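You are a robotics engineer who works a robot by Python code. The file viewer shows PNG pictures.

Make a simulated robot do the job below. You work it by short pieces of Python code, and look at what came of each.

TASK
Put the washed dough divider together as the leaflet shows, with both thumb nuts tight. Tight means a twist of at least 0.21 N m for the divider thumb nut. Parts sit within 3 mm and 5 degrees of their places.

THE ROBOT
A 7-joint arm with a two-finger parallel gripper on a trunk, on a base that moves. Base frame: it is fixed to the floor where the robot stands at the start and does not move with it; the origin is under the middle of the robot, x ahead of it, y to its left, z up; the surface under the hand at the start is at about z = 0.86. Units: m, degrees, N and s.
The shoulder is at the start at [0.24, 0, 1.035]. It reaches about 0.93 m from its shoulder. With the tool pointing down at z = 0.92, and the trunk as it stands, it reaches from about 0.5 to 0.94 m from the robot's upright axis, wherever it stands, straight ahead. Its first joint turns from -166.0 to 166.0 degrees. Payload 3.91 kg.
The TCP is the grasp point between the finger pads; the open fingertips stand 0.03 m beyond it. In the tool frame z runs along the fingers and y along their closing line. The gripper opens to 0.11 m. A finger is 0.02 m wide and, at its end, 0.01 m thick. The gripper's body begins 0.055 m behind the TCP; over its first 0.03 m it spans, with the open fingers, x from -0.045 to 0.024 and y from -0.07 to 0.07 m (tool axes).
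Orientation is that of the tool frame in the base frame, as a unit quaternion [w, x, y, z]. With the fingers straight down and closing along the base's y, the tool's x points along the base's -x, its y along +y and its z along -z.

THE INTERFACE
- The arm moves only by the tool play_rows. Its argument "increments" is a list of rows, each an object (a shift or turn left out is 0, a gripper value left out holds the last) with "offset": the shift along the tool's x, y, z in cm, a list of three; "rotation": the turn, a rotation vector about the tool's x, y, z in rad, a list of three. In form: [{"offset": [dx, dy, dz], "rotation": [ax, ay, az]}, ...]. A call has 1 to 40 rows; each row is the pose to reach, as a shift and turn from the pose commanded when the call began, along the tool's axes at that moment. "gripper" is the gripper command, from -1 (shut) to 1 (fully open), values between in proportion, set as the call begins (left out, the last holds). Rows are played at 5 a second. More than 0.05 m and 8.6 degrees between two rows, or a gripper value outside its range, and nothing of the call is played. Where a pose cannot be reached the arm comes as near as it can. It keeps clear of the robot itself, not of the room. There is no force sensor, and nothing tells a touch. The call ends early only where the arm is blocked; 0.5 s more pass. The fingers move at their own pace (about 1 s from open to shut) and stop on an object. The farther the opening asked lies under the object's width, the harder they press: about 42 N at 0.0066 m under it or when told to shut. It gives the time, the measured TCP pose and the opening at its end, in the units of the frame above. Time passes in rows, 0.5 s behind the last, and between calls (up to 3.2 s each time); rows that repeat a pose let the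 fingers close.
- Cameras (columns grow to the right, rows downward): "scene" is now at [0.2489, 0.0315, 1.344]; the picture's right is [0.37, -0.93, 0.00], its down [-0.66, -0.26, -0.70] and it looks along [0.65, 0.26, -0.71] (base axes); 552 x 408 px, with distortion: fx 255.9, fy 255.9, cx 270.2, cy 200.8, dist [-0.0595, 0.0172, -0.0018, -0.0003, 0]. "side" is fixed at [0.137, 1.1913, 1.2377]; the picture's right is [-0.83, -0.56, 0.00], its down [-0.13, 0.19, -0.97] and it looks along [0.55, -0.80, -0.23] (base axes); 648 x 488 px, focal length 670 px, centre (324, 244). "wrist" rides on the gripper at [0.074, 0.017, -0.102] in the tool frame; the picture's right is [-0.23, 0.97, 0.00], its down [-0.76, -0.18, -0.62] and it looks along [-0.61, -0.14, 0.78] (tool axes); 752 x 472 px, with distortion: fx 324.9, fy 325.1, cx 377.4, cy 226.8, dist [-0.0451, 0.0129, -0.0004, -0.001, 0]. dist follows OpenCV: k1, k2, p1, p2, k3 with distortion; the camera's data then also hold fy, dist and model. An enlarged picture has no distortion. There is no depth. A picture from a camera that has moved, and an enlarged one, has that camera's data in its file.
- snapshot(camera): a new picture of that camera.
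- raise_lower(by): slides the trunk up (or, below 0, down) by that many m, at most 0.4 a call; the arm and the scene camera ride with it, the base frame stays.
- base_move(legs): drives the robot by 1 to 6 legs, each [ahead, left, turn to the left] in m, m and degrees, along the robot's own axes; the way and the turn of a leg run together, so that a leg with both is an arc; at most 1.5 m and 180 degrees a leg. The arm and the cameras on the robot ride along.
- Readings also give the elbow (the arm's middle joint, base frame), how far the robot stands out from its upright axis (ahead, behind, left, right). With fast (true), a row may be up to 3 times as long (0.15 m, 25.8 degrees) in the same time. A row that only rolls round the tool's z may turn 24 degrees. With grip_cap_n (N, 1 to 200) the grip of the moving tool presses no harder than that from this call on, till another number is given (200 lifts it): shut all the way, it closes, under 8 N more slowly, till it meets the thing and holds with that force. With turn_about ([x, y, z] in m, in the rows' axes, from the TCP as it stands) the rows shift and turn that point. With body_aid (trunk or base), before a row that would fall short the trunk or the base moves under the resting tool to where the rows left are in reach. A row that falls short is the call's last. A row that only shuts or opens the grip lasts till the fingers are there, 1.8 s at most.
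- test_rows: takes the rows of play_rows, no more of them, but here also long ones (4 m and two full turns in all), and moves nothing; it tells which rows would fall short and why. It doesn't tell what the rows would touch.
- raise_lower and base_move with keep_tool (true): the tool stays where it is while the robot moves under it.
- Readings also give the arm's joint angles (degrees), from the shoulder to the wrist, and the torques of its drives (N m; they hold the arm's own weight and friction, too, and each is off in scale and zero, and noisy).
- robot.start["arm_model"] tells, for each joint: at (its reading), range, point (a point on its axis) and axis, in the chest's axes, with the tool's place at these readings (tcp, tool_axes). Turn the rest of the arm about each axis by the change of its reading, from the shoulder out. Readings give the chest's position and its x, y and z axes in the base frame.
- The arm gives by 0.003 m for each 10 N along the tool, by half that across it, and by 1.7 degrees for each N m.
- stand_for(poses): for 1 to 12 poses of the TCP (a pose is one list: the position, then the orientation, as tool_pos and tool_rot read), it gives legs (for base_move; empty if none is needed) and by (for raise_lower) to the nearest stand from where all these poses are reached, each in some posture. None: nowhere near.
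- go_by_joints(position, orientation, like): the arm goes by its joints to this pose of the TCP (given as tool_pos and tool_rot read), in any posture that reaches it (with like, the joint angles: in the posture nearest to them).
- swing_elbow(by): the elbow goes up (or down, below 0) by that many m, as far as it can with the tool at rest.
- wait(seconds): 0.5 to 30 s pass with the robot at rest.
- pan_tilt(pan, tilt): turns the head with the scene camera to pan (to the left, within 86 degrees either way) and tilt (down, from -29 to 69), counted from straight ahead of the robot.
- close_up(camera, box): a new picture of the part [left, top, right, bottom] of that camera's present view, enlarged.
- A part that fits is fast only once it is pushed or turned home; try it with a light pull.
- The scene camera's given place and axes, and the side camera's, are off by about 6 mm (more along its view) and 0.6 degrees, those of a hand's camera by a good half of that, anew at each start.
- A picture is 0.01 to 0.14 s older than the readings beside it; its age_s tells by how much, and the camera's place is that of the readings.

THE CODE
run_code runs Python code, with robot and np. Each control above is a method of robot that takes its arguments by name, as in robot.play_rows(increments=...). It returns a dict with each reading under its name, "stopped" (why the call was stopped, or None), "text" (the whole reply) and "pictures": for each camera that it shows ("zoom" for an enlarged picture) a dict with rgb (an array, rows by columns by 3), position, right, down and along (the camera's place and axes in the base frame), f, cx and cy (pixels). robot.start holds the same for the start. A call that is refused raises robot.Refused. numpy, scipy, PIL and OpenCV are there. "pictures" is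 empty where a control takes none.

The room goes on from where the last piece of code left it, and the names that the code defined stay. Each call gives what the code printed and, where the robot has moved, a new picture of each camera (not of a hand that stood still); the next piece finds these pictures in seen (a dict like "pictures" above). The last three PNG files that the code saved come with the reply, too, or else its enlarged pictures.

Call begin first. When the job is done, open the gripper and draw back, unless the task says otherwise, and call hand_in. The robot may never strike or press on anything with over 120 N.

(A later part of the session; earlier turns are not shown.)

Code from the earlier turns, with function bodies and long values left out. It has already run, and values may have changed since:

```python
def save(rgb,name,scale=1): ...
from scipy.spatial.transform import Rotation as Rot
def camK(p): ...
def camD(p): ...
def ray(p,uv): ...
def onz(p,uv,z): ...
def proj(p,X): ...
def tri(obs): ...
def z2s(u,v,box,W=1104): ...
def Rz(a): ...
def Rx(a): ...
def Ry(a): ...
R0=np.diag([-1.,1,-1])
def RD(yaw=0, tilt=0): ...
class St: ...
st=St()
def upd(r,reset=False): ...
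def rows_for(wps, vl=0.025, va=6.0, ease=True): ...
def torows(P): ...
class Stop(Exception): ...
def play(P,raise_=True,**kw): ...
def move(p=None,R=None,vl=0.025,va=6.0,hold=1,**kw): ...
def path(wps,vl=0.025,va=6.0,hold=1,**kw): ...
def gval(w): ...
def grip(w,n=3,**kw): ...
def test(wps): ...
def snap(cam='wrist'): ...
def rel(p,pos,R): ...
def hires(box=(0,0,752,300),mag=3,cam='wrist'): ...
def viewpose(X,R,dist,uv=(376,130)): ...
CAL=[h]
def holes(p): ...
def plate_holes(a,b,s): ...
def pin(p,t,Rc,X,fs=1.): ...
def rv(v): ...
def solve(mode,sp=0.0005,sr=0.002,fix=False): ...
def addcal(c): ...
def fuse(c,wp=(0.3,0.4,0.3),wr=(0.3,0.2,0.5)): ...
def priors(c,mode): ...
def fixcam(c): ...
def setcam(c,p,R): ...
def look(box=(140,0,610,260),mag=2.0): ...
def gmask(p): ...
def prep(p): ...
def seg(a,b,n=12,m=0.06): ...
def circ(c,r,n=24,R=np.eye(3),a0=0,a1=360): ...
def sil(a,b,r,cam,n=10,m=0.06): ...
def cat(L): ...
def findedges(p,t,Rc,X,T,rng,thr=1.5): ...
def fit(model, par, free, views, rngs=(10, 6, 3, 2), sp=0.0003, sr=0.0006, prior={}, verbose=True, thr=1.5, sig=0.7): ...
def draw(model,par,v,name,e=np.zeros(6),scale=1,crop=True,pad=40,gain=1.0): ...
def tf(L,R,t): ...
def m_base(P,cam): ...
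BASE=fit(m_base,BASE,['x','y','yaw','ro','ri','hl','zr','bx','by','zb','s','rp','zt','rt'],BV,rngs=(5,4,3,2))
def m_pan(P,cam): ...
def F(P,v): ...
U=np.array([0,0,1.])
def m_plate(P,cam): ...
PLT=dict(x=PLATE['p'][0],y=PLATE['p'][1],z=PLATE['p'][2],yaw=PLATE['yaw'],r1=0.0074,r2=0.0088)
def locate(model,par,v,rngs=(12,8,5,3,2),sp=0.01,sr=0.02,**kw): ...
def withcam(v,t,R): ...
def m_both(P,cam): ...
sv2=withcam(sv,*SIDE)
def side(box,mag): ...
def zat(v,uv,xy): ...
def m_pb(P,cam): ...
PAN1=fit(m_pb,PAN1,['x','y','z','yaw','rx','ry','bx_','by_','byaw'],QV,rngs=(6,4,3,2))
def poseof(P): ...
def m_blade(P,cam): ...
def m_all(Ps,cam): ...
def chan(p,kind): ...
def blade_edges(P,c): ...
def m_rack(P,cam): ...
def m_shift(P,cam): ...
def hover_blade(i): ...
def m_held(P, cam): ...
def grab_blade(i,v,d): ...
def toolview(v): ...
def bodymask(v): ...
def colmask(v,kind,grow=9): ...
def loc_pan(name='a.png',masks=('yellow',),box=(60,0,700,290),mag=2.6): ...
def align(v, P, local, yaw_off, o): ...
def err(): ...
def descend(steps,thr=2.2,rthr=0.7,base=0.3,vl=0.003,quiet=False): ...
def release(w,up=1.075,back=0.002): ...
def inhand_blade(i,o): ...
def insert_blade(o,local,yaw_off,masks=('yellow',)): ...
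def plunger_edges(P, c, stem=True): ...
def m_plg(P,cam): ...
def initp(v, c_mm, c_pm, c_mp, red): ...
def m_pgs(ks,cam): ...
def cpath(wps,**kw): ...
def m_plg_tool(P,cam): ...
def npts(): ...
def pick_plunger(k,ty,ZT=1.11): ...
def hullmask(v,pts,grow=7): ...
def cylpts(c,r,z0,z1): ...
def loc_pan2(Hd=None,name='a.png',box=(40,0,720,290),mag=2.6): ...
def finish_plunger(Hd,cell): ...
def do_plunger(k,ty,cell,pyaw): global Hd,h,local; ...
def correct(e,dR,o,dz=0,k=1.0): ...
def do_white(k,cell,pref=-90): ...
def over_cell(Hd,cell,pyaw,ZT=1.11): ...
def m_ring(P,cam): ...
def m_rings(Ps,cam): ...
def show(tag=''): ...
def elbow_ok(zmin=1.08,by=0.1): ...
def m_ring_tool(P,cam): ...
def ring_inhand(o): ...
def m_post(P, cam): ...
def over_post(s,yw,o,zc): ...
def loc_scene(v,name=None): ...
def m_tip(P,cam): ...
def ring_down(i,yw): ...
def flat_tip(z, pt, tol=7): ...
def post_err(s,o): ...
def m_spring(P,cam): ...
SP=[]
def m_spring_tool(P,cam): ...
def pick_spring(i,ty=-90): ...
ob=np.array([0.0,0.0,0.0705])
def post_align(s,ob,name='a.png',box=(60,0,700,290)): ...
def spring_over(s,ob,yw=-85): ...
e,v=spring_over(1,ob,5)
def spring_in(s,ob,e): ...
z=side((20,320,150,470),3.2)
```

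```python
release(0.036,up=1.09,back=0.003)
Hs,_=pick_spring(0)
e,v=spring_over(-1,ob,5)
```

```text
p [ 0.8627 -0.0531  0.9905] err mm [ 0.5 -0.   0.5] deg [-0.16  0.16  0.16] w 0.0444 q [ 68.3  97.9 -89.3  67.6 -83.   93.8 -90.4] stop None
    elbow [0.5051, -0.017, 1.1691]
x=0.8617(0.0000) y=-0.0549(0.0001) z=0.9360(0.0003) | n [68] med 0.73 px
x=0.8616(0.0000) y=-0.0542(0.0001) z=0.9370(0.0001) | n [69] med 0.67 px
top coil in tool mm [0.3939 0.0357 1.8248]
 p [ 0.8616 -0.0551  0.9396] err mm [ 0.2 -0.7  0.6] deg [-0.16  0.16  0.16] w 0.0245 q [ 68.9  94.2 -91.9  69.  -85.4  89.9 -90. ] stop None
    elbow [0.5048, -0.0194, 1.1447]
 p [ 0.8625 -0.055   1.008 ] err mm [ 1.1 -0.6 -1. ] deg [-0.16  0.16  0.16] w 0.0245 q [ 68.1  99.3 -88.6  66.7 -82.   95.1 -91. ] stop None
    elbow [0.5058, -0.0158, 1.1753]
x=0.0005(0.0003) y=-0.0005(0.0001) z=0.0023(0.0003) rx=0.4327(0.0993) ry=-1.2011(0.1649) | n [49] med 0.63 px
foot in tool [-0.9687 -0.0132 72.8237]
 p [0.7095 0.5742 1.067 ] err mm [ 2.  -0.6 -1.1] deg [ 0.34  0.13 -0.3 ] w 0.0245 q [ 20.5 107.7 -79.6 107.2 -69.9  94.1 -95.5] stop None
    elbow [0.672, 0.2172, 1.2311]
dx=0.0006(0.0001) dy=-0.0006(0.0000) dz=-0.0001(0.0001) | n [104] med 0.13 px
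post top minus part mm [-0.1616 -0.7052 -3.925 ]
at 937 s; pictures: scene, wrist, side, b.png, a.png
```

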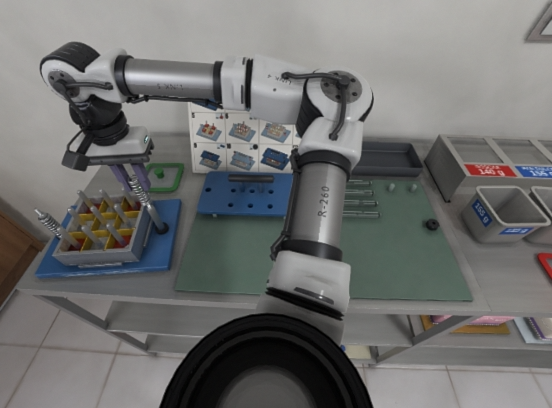

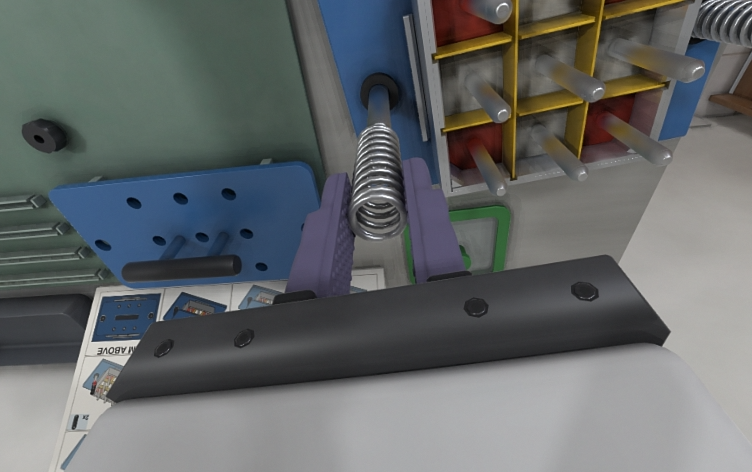

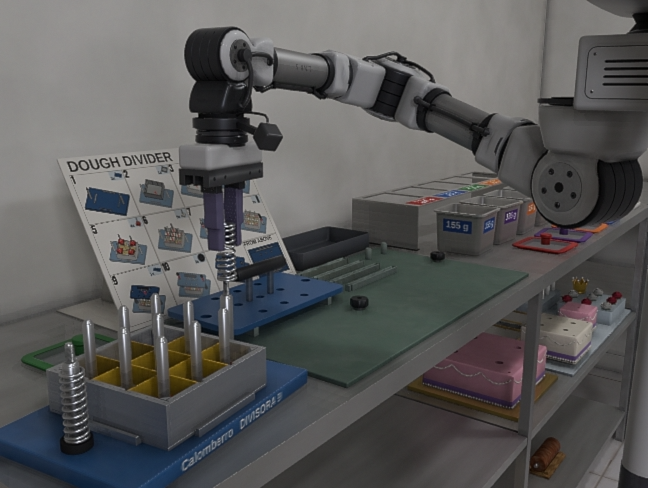

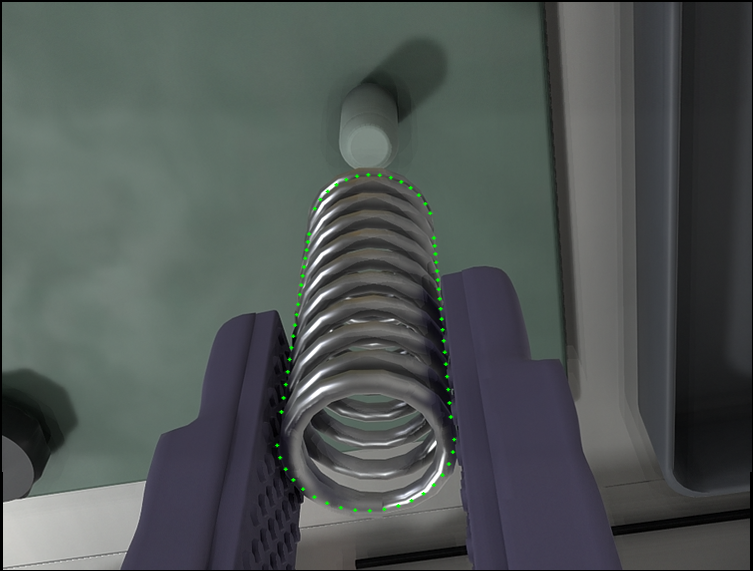

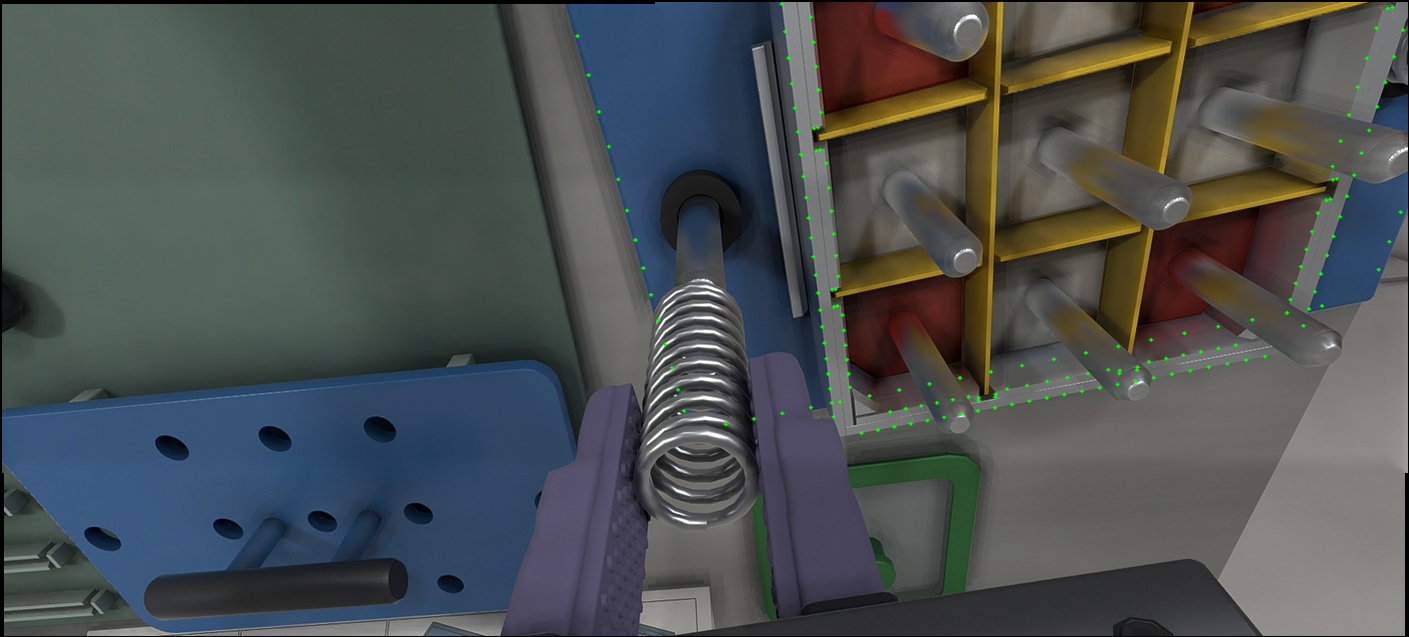

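```python
ob=np.array([0.0,0.0,0.0725])
ok=spring_in(-1,ob,e); show()
```

```text
dx=-0.0002(0.0001) dy=-0.0009(0.0000) dz=-0.0007(0.0001) | n [94] med 0.11 px
post top minus part mm [-0.4308 -0.8295 13.6716]
dx=-0.0002(0.0001) dy=-0.0018(0.0000) dz=-0.0007(0.0001) | n [96] med 0.19 px
post top minus part mm [-0.4627 -0.9372 15.7349]
z1.0471 e(-0.5 -1.5 -0.5) r(0.34 0.13 -0.19)
z1.0441 e(1.6 0.9 0.5) r(0.24 -0.22 -0.19)
z1.0411 e(1.0 0.3 -1.2) r(0.24 -0.22 -0.19)
z1.0381 e(0.5 0.3 -0.6) r(0.24 -0.22 -0.19)
z1.0341 e(0.8 0.1 1.5) r(0.34 0.01 -0.07)
z1.0249 e(0.4 0.4 1.1) r(0.47 -0.21 -0.30)
z1.0158 e(1.0 -0.1 1.8) r(0.47 -0.21 -0.30)
z1.0066 e(1.4 0.8 0.7) r(0.34 0.13 -0.19)
z0.9975 e(0.9 0.7 0.0) r(0.12 -0.11 -0.07)
z0.9883 e(1.1 0.3 0.3) r(0.11 0.00 -0.07)
z0.9792 e(1.2 0.1 0.8) r(0.00 -0.11 -0.30)
z0.9700 e(0.8 0.0 0.4) r(-0.11 -0.00 -0.30)
z0.9680 e(2.3 1.2 0.4) r(-0.11 -0.00 -0.30)
z0.9660 e(2.1 0.2 0.6) r(-0.11 -0.00 -0.30)
z0.9640 e(1.6 0.0 1.6) r(-0.11 -0.00 -0.30)
z0.9620 e(1.7 -0.1 3.6) r(0.00 0.00 -0.30) 
CONTACT
 p [0.7088 0.5737 0.9656] err mm [ 1.7 -0.1  3.6] deg [ 0.   0.  -0.3] w 0.0245 q [ 20.1 101.5 -90.1 111.6 -79.3  85.8 -93.6] stop None
    elbow [0.6808, 0.2146, 1.1903]
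at 955 s; pictures: scene, wrist, side, a.png
```

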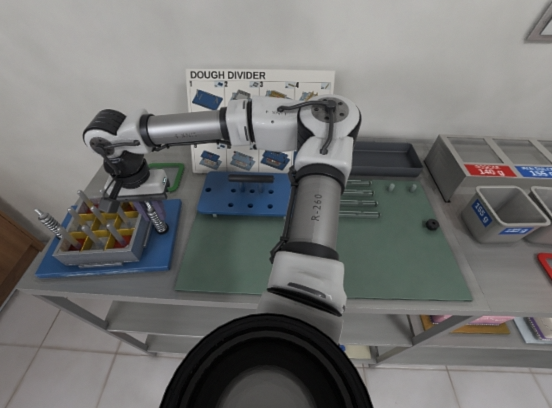

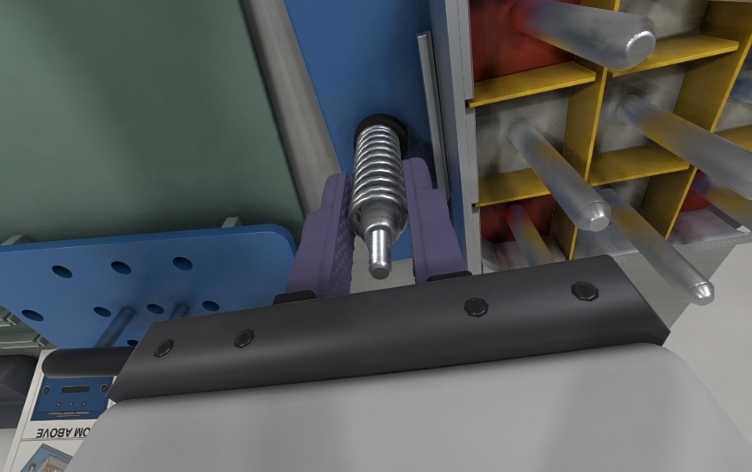

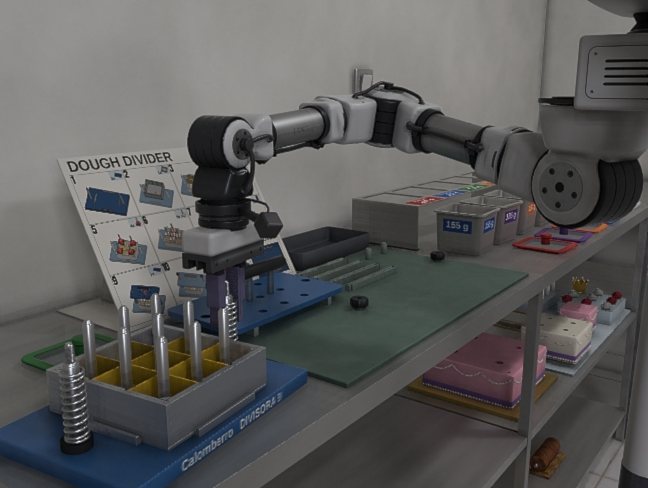

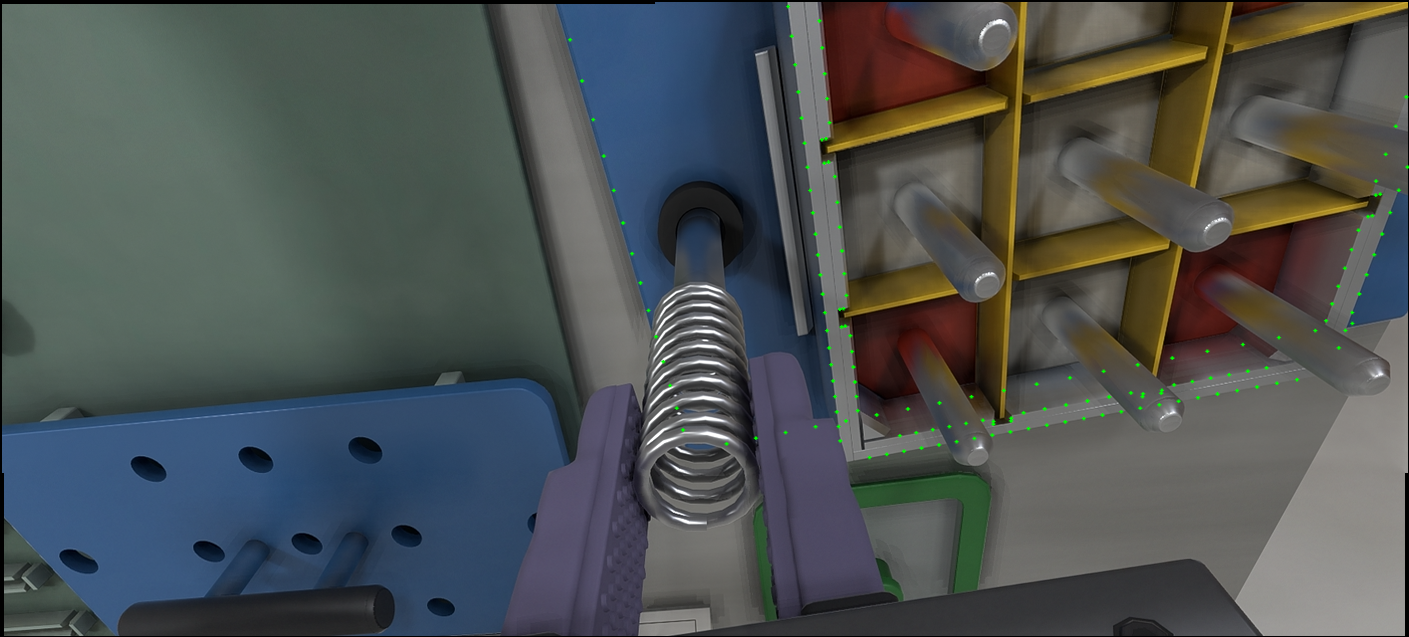

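```python
release(0.036,up=1.09,back=0.003)
def m_top(P,cam):
    R,t=poseof(P); c=(cam-t)@R; L=[]
    for k,h in enumerate(plate_holes(.053,.053,.125)):
        X,T=circ(h,P['r1'] if k<9 else P['r2'],14)
        # hidden by the handle?
        d=c-X; s=((P['hz']-X[:,2])/d[:,2]); Q=X+d*s[:,None]
        hid=(np.abs(Q[:,0]-P['hx'])<P['hr']*1.3+0.002)&(np.abs(Q[:,1])<P['hl']+0.008)
        L.append((X,T,~hid))
    for s in(-1,1):
        L.append(seg([s*P['px'],-P['py']+0.012,-0.0005],[s*P['px'],P['py']-0.012,-0.0005],20)+(c[0]*s<P['px'],))
        L.append(seg([-P['px']+0.012,s*P['py'],-0.0005],[P['px']-0.012,s*P['py'],-0.0005],10)+(c[1]*s<P['py'],))
    L+=[l+(P.get('handle',1)>0,) for l in sil([P['hx'],-P['hl'],P['hz']],[P['hx'],P['hl'],P['hz']],P['hr'],c,12)]
    return tf(L,R,t)
TP=dict(PLT,hx=0,hz=0.045,hr=0.01,hl=0.052,px=0.08,py=0.145,rx=0,ry=0)
vs=[CAL[i] for i in (0,1,3,6,13,17)]
print(tri([(CAL[0],(826,575)),(sv2,(775,84))]), onz(CAL[0],[(1187,340),(800,341)],0.892))
_=draw(m_top,TP,CAL[0],'a.png'); _=draw(m_top,TP,CAL[1],'b.png',scale=1.4)
```

```text
(array([0.8348, 0.3548, 0.9425]), [array([0.6, 0.5]), array([0.5, 0. ])]) [[0.7849 0.4988 0.892 ]
 [0.7548 0.3597 0.892 ]]
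at 959 s; pictures: scene, wrist, side, a.png, b.png
```

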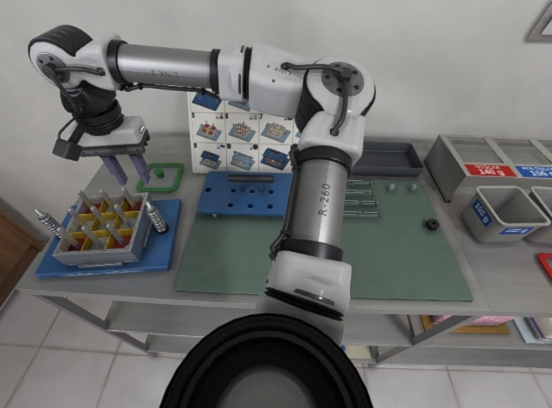

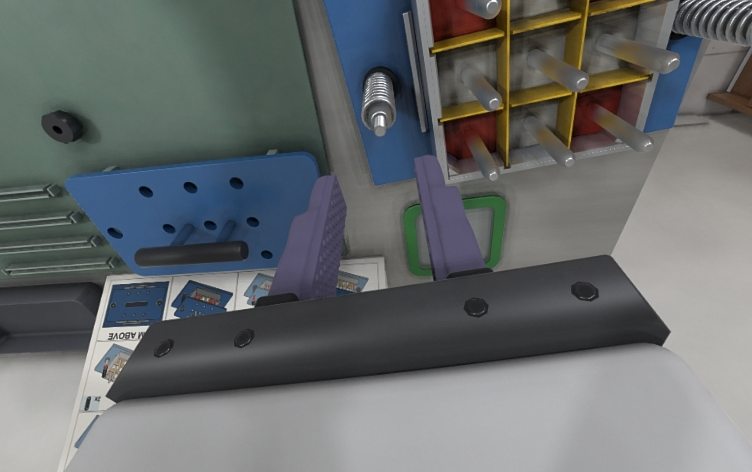

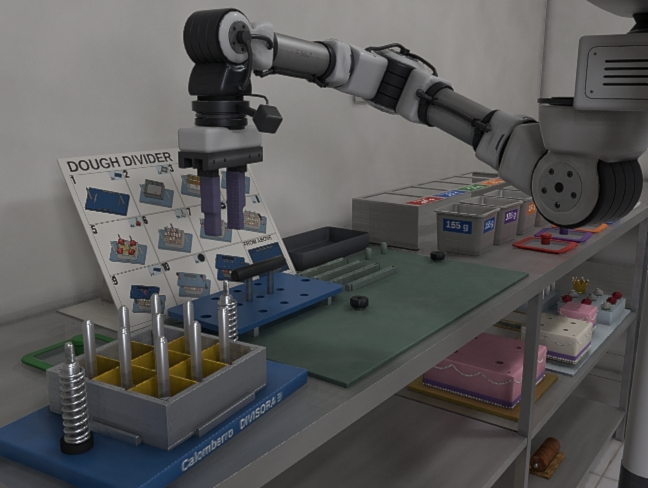

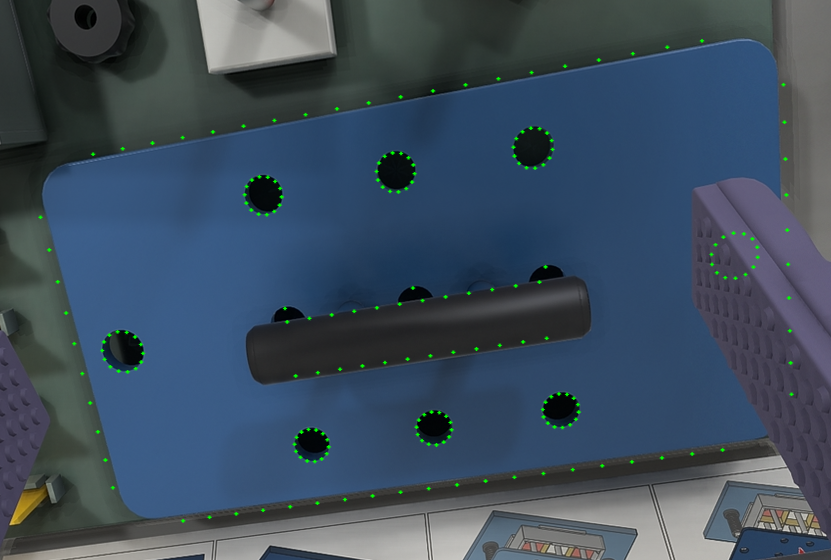

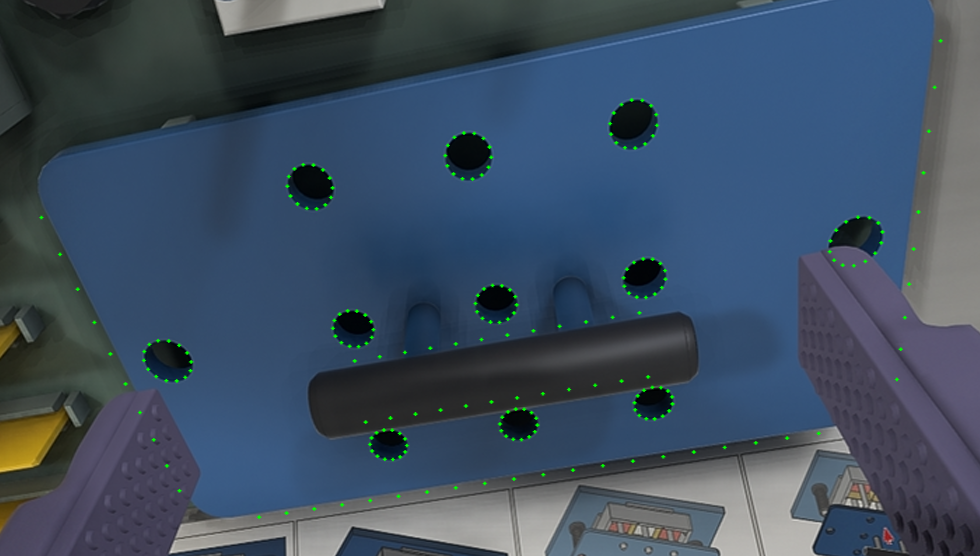

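```python
print(TP); print(BASE); print(PAN1)
show()
```

```text
{'x': np.float64(0.8353082478054554), 'y': np.float64(0.3532388444371128), 'z': np.float64(0.8922019727075517), 'yaw': np.float64(-2.351239267210671), 'r1': 0.0074, 'r2': 0.0088, 'hx': 0, 'hz': 0.045, 'hr': 0.01, 'hl': 0.052, 'px': 0.08, 'py': 0.145, 'rx': 0, 'ry': 0}
{'x': 0.6968783343442908, 'y': 0.6992845519508929, 'yaw': 5.050633136139324, 'ro': 0.09506421654380547, 'ri': 0.09088945824202066, 'hl': 0.05012398440976455, 'zr': 0.8917375636592824, 'bx': 0.10243031829202608, 'by': 0.1523224408524103, 'zb': 0.8835, 's': 0.1251338167096758, 'zs': 0.975, 'rp': 0.00796532333904851, 'zt': 0.9935711185556616, 'rt': 0.003971650655055998}
{'x': 0.6974, 'y': 0.6996, 'z': 0.9358, 'yaw': 4.92, 'ho': 0.08622657840056556, 'hi': 0.07862600886925551, 'a': 0.02628535599379102, 'sw': 0.003199970600301392, 'h': 0.0515, 'bx_': 0.69692192291933, 'by_': 0.6996870263425824, 'byaw': 4.972955656594603, 'rx': 0, 'ry': 0, 'bot': 0}
 p [0.7079 0.5743 1.0881] err mm [ 0.8  0.5 -1.9] deg [-0.11 -0.   -0.07] w 0.0355 q [ 20.3 109.6 -78.3 105.6 -67.8  95.4 -96.3] stop None
    elbow [0.6671, 0.2167, 1.2484]
at 959 s; pictures: none, as the robot has not moved
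```

```python
move(st.pc*[1,1,0]+U*1.10,hold=0)
Rg=RD(-92.35)
cpath([([0.835,0.36,1.07],Rg)],gripper=gval(0.06)); show(); elbow_ok()
v1=bodymask(look((60,0,700,290),2.0)); save(v1['rgb'],'a.png')
```

```text
p [0.8345 0.3587 1.0703] err mm [-0.5 -1.3  0.3] deg [-0.16  0.   -0.  ] w 0.0597 q [ 45.6 111.8 -85.4  98.2 -67.9  91.4 -33.6] stop None
    elbow [0.6008, 0.0884, 1.2542]
at 964 s; pictures: scene, wrist, side, a.png
```

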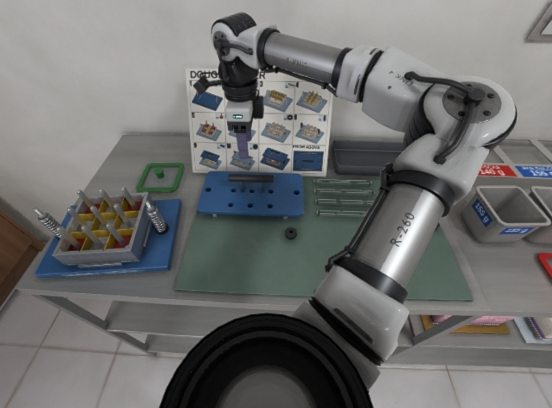

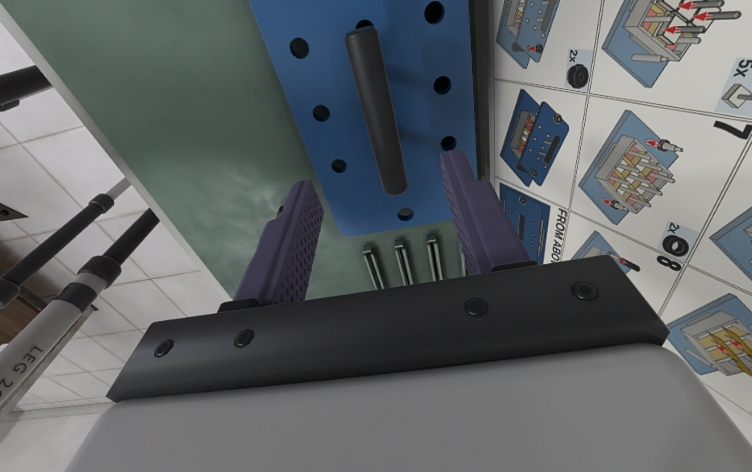

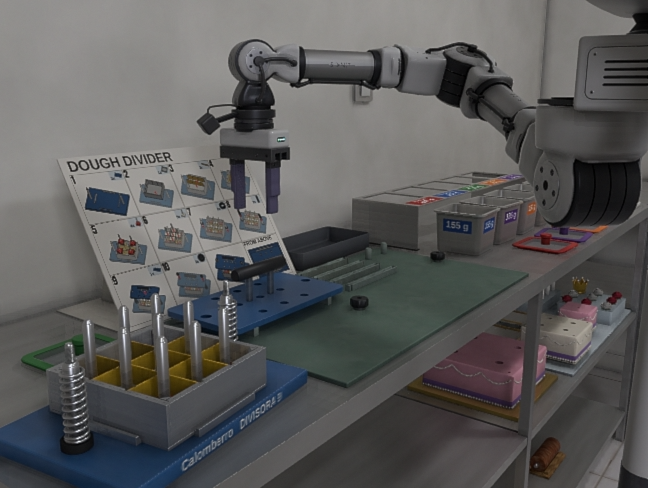

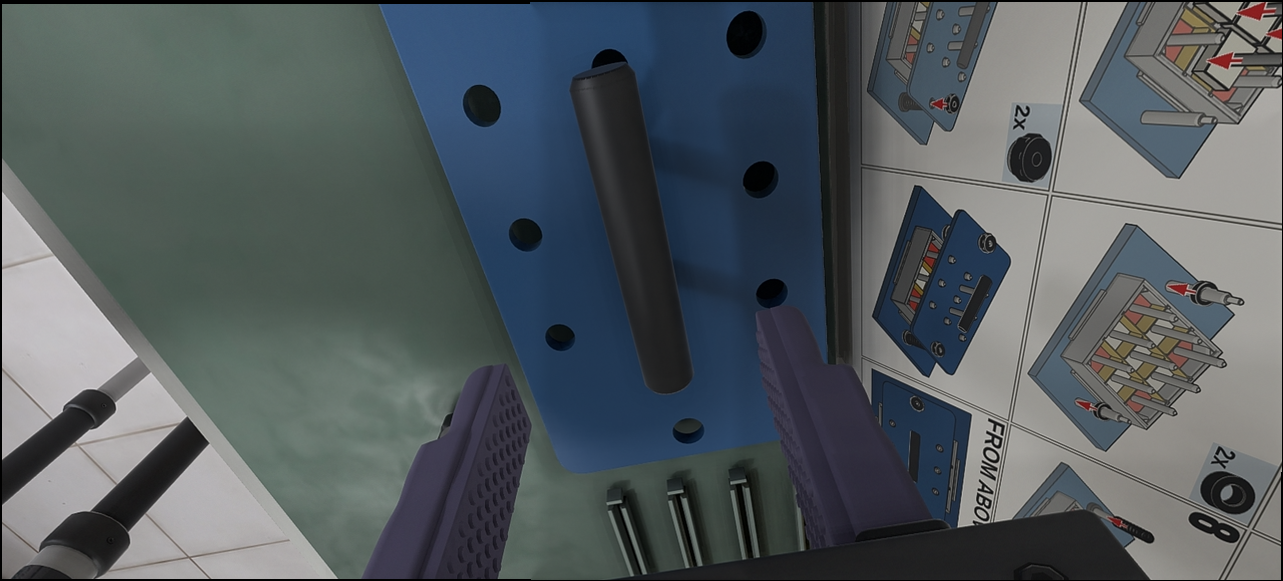

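```python
TP.update(hz=0.05,hl=0.055,px=0.0785,py=0.1425)
TP2=fit(m_top,TP,['x','y','yaw','hx','hr','px','py','r1','r2'],[v1],rngs=(12,8,4,2),sp=0)
draw(m_top,TP2,v1,'a.png',crop=False,gain=1.3)
z=hires((440,0,752,300),2.4); save(np.ascontiguousarray(np.rot90(z['rgb'],1)),'b.png')
s=side((150,230,360,350),3); draw(m_top,TP2,s,'c.png',crop=False,gain=1.5,scale=1.5)
```

```text
x=0.8349(0.0000) y=0.3527(0.0000) yaw=-2.3409(0.0309) hx=-0.0001(0.0001) hr=0.0105(0.0001) px=0.0780(0.0001) py=0.1426(0.0002) r1=0.0074(0.0000) r2=0.0088(0.0001) | n [162] med 0.13 px
at 964 s; pictures: a.png, b.png, c.png
```

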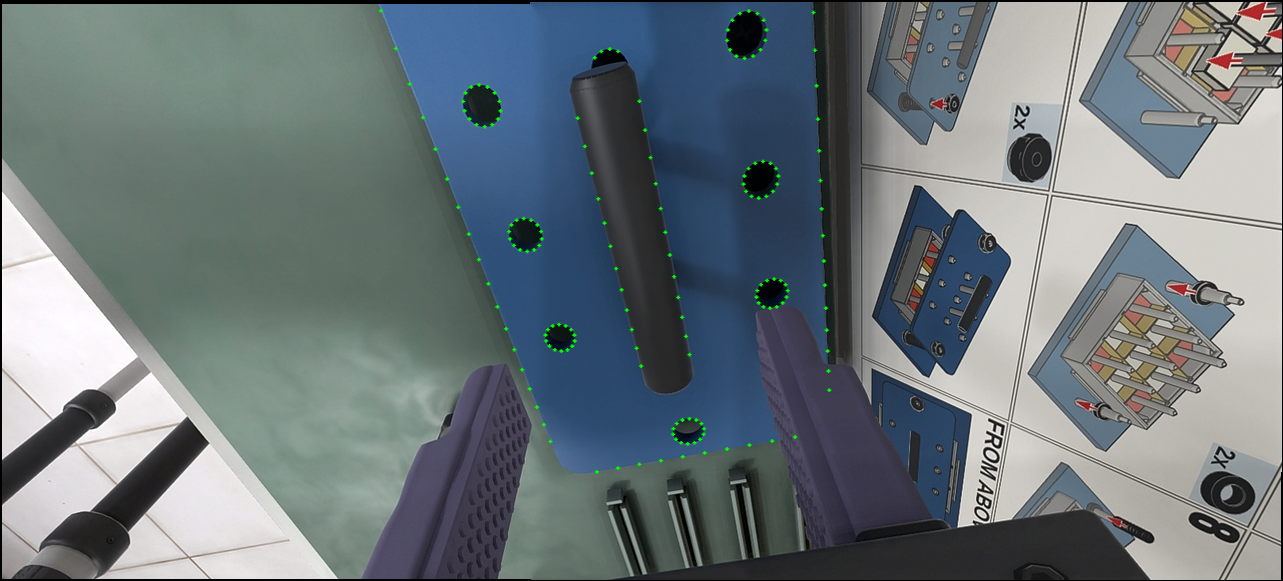

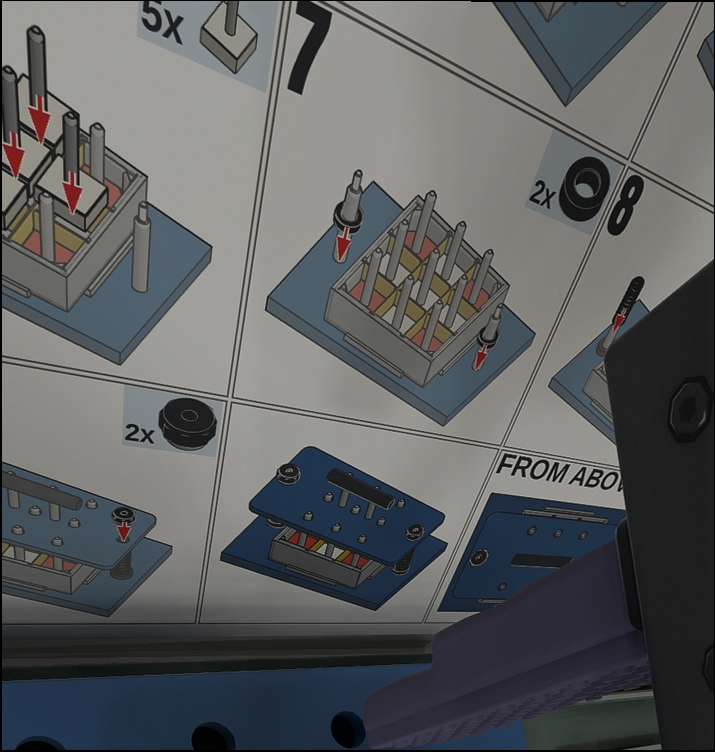

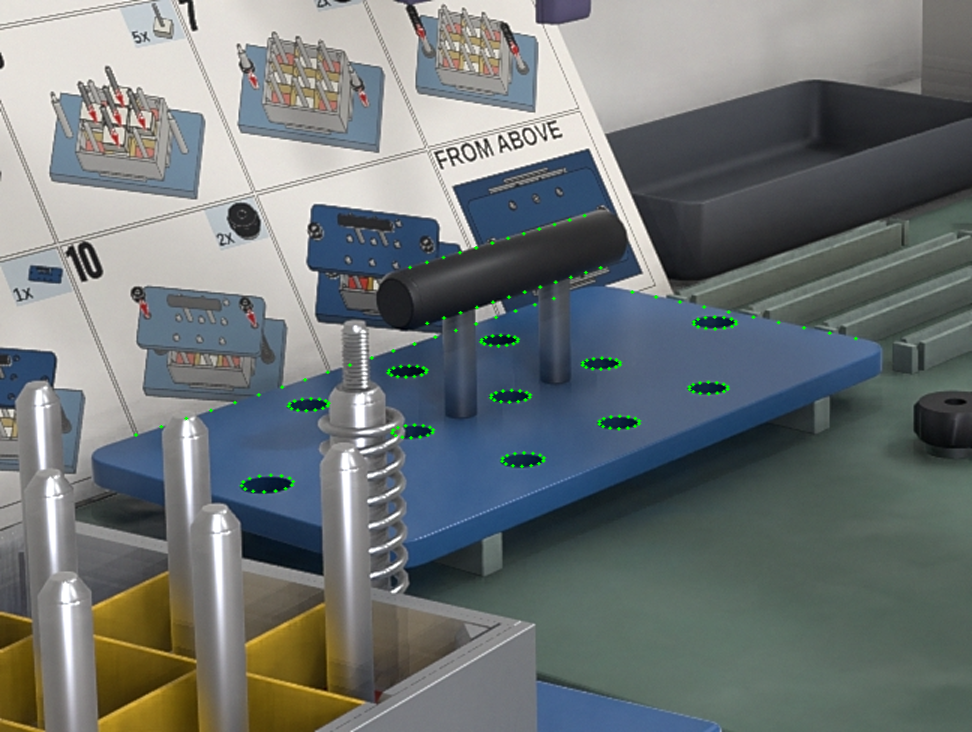

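```python
prep(s)
TP3=fit(m_top,TP2,['hz','hr','hx'],[v1,s],rngs=(6,4,2),sp=0.0005,sr=0.001)
TP.update(TP3)
pg=np.array([TP['x'],TP['y'],TP['z']+TP['hz']+0.004])
Rg=RD(TP['yaw']-90)
cpath([(pg+U*0.05,Rg)],gripper=gval(0.045)); move(pg,vl=0.012,hold=2); show()
v2=bodymask(look((60,0,700,290),2.0))
m_=dict(TP); m_=fit(m_top,m_,['x','y','yaw'],[v2],rngs=(8,4,2),sp=0); draw(m_top,m_,v2,'a.png',crop=False,gain=1.3)
print('plate in tool',(np.array([m_['x'],m_['y'],m_['z']])-v2['fp'])@v2['fR'])
s=side((150,200,360,350),3); save(s['rgb'],'b.png')
```

```text
hz=0.0495(0.0001) hr=0.0105(0.0001) hx=-0.0001(0.0001) | n [162, 208] med 0.21 px
 cam dev mm [0.22 0.48 0.71] deg [0.07 0.03 0.04]
 p [0.8366 0.3527 0.9443] err mm [ 1.7 -0.  -1.4] deg [0.09 0.24 0.23] w 0.0446 q [ 45.9 103.  -95.7 103.4 -78.4  81.6 -31.5] stop None
    elbow [0.6104, 0.0748, 1.1942]
x=0.8351(0.0000) y=0.3532(0.0000) yaw=-2.3219(0.0297) | n [101] med 0.38 px
plate in tool [ 0.0004 -0.0007  0.0529]
at 968 s; pictures: scene, wrist, side, a.png, b.png
```

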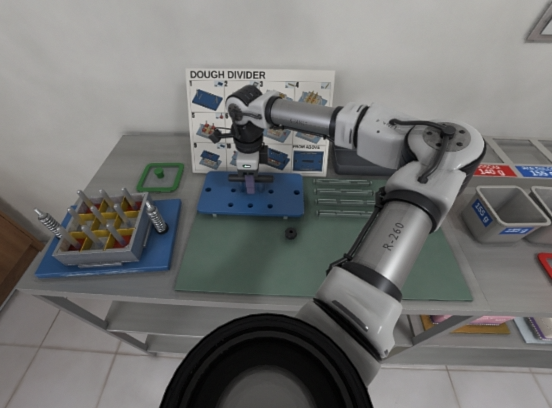

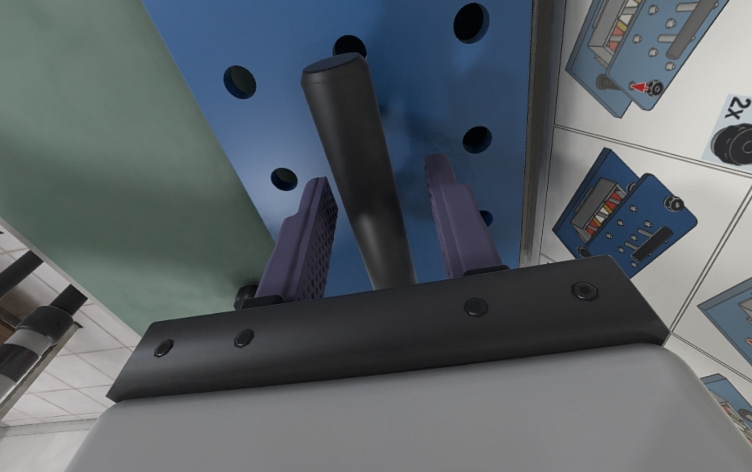

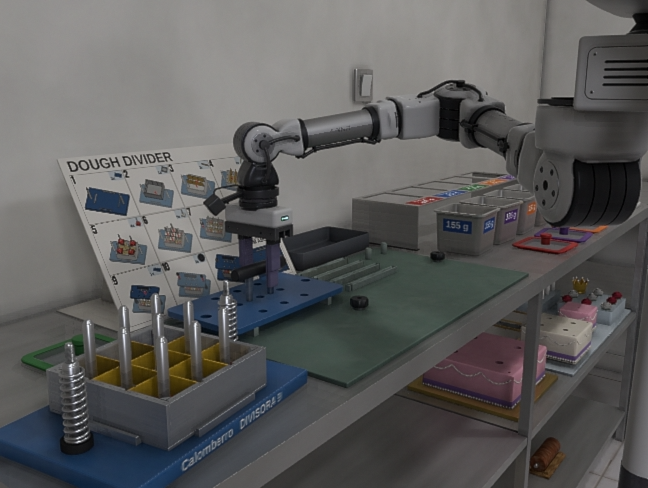

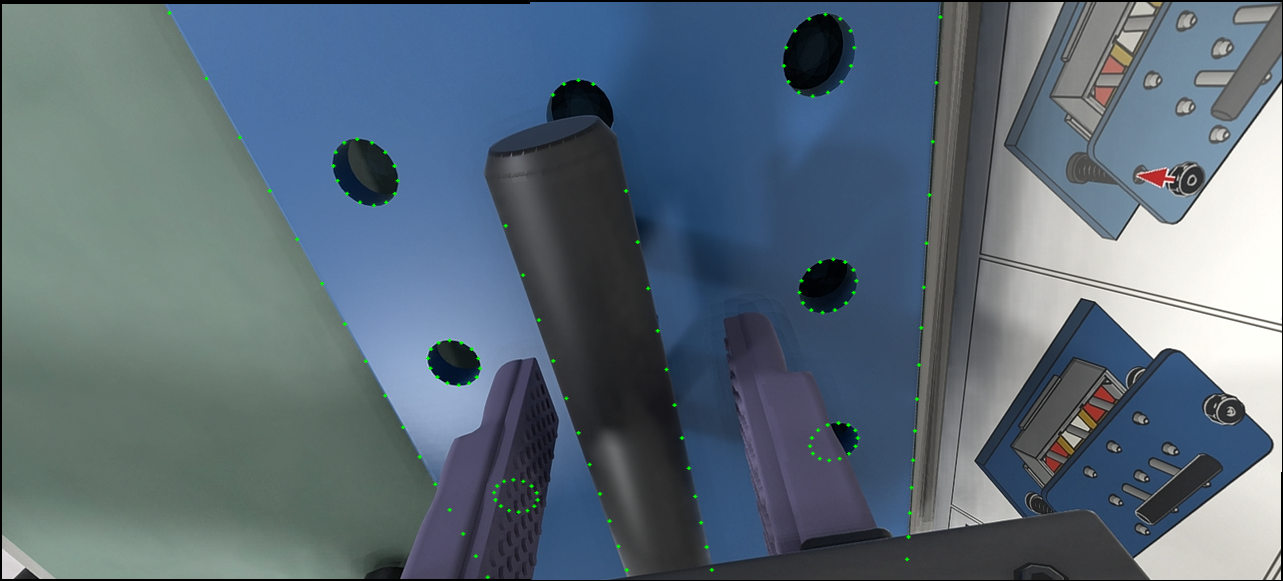

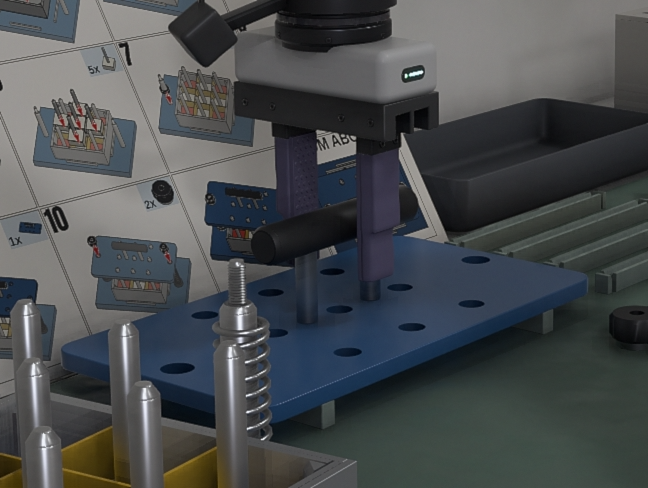

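```python
move(st.pc+[-0.0005,0.0002,0],hold=1)
tq0=st.tq.copy()
grip(0.024,n=3,grip_cap_n=200); grip(0.0,n=5); show()
move(st.pc+[-0.002,0,0.022],vl=0.004,hold=2); show(); print(st.tq-tq0)
def plate_in_hand(v,P0,name=None):
    tv=toolview(v)
    # plate frame given in tool axes: x_plate=tool y, y_plate=tool x, z_plate=-tool z
    B=np.array([[0,1,0],[1,0,0],[0,0,-1.]]).T
    def m(P,cam):
        Q=dict(TP);Q.update(P); return tf(m_top(Q,B.T@cam),B,np.zeros(3))
    P=fit(m,P0,['x','y','z','yaw','rx','ry'],[tv],rngs=(12,6,3,2),sp=0,prior=dict(rx=1,ry=1,z=0.002))
    if name: draw(m,P,tv,name,crop=False,gain=1.2)
    R,t=poseof(P); return P,B@R,B@t
def fingermask(v):
    w=v['w']/2
    for s_ in(-1,1): hullmask(v,[v['fp']+v['fR']@np.array([a*0.0115,s_*(w+b),z]) for a in(-1,1) for b,z in((0,0.031),(0.011,0.031),(0.016,0.0),(0,-0.055),(0.02,-0.055))],5)
    return v
v3=fingermask(bodymask(look((60,0,700,290),2.0)))
PH,Rh,th=plate_in_hand(v3,dict(x=0,y=0,z=-0.053,yaw=0,rx=0,ry=0),'a.png'); print(Rh,th)
s=side((150,200,360,350),3); save(s['rgb'],'b.png')
```

```text
p [0.8347 0.3515 0.9446] err mm [ 0.3 -1.4 -1.1] deg [0.   0.16 0.23] w 0.0213 q [ 46.  103.  -95.7 103.6 -78.4  81.6 -31.3] stop None
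    elbow [0.607, 0.0742, 1.1971]
 p [0.8326 0.3541 0.967 ] err mm [ 0.2  1.2 -0.7] deg [0.09 0.24 0.23] w 0.0213 q [ 46.4 104.7 -93.5 103.9 -76.3  83.2 -31.4] stop None
    elbow [0.606, 0.0743, 1.2066]
[-0.29  3.15  4.8  -1.    0.03 -0.06 -0.01]
x=0.0003(0.0000) y=0.0004(0.0000) z=-0.0529(0.0001) yaw=-0.0957(0.0317) rx=-0.1015(0.0841) ry=-0.1265(0.0621) | n [106] med 0.31 px
[[-0.0017  1.      0.0018]
 [ 1.      0.0017 -0.0022]
 [-0.0022  0.0018 -1.    ]] [0.0004 0.0003 0.0529]
at 975 s; pictures: scene, wrist, side, a.png, b.png
```

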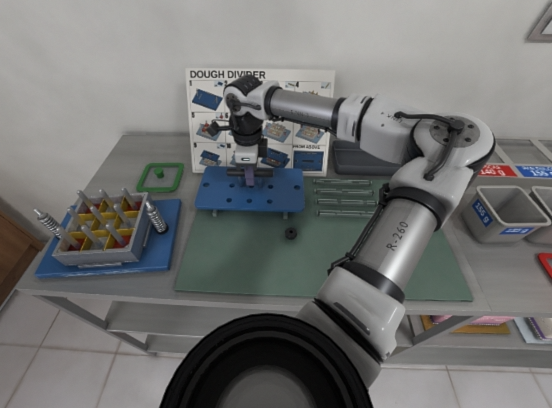

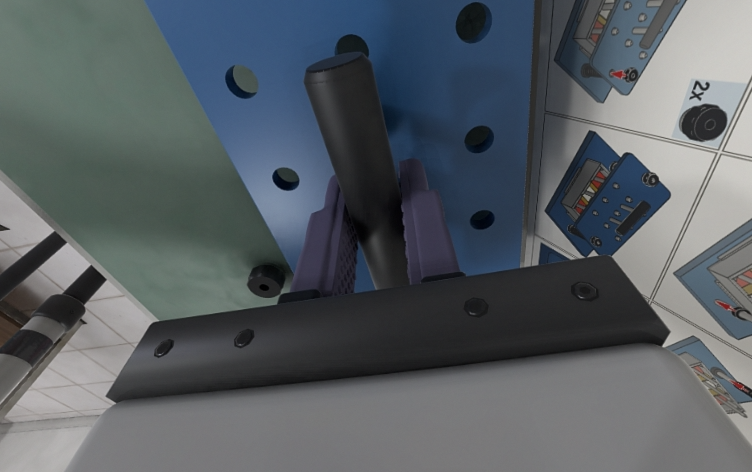

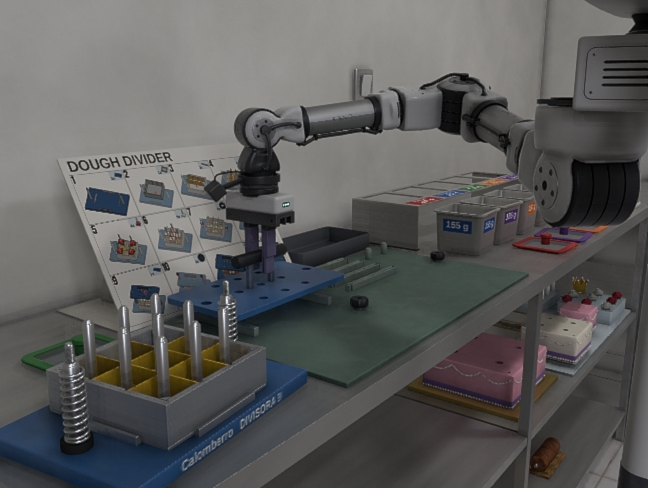

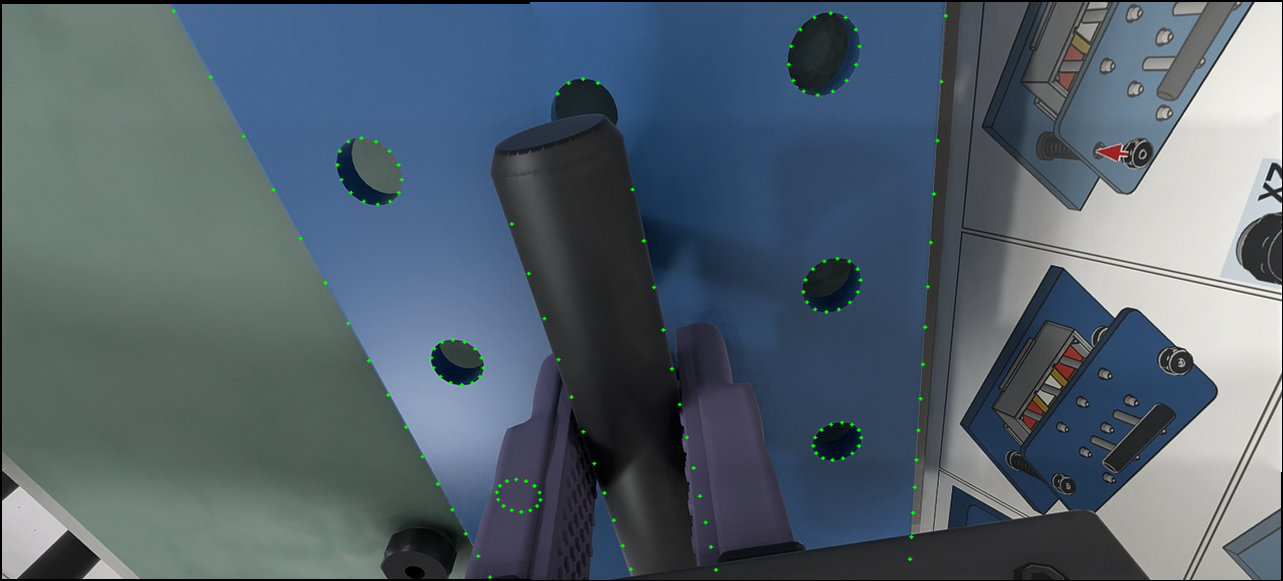

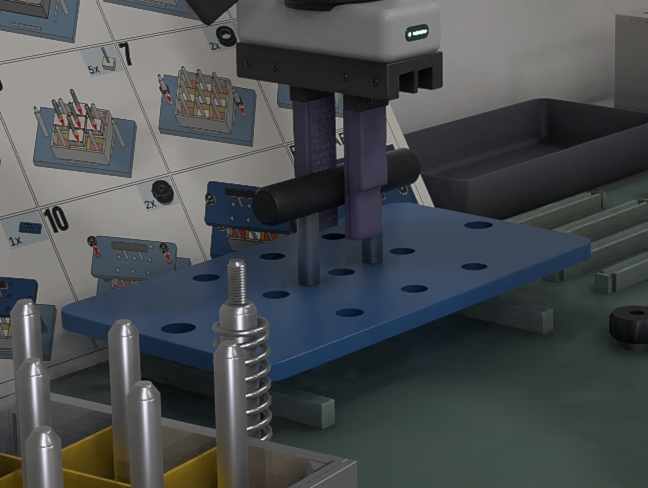

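```python
Rt=RD(BASE['yaw']-90+0.1)
pt=np.array([0.6969-0.0008,0.6994-0.0005,1.09])
cpath([([0.82,0.355,1.09],st.Rc),(pt,Rt)],vl=0.018); show(); elbow_ok()
move(pt*[1,1,0]+U*1.068,vl=0.006,hold=3); show()
v4=fingermask(bodymask(look((60,0,700,290),2.0)))
PH,Rh,th=plate_in_hand(v4,PH,'a.png')
s=side((0,230,330,440),2.2); save(s['rgb'],'b.png')
print('plate centre',v4['fp']+v4['fR']@th, Rot.from_matrix(v4['fR']@Rh).as_euler('xyz',degrees=True))
```

```text
p [0.6958 0.7006 1.0907] err mm [-0.3  1.7  0.7] deg [0.23 0.25 0.04] w 0.0213 q [ -0.4 112.  -85.7  88.7 -67.8  94.3  -4.1] stop None
    elbow [0.6713, 0.3381, 1.2543]
 p [0.6966 0.7003 1.0669] err mm [ 0.5  1.4 -1.1] deg [0.23 0.25 0.04] w 0.0213 q [ -0.1 110.5 -87.1  90.5 -69.2  92.3  -3.4] stop None
    elbow [0.6721, 0.3396, 1.2452]
x=0.0003(0.0000) y=0.0004(0.0000) z=-0.0531(0.0001) yaw=-0.1186(0.0325) rx=-0.2684(0.0906) ry=-0.0338(0.0667) | n [105] med 0.36 px
plate centre [0.6965 0.7004 1.0144] [-0.1404  0.1724  5.0522]
at 984 s; pictures: scene, wrist, side, a.png, b.png
```

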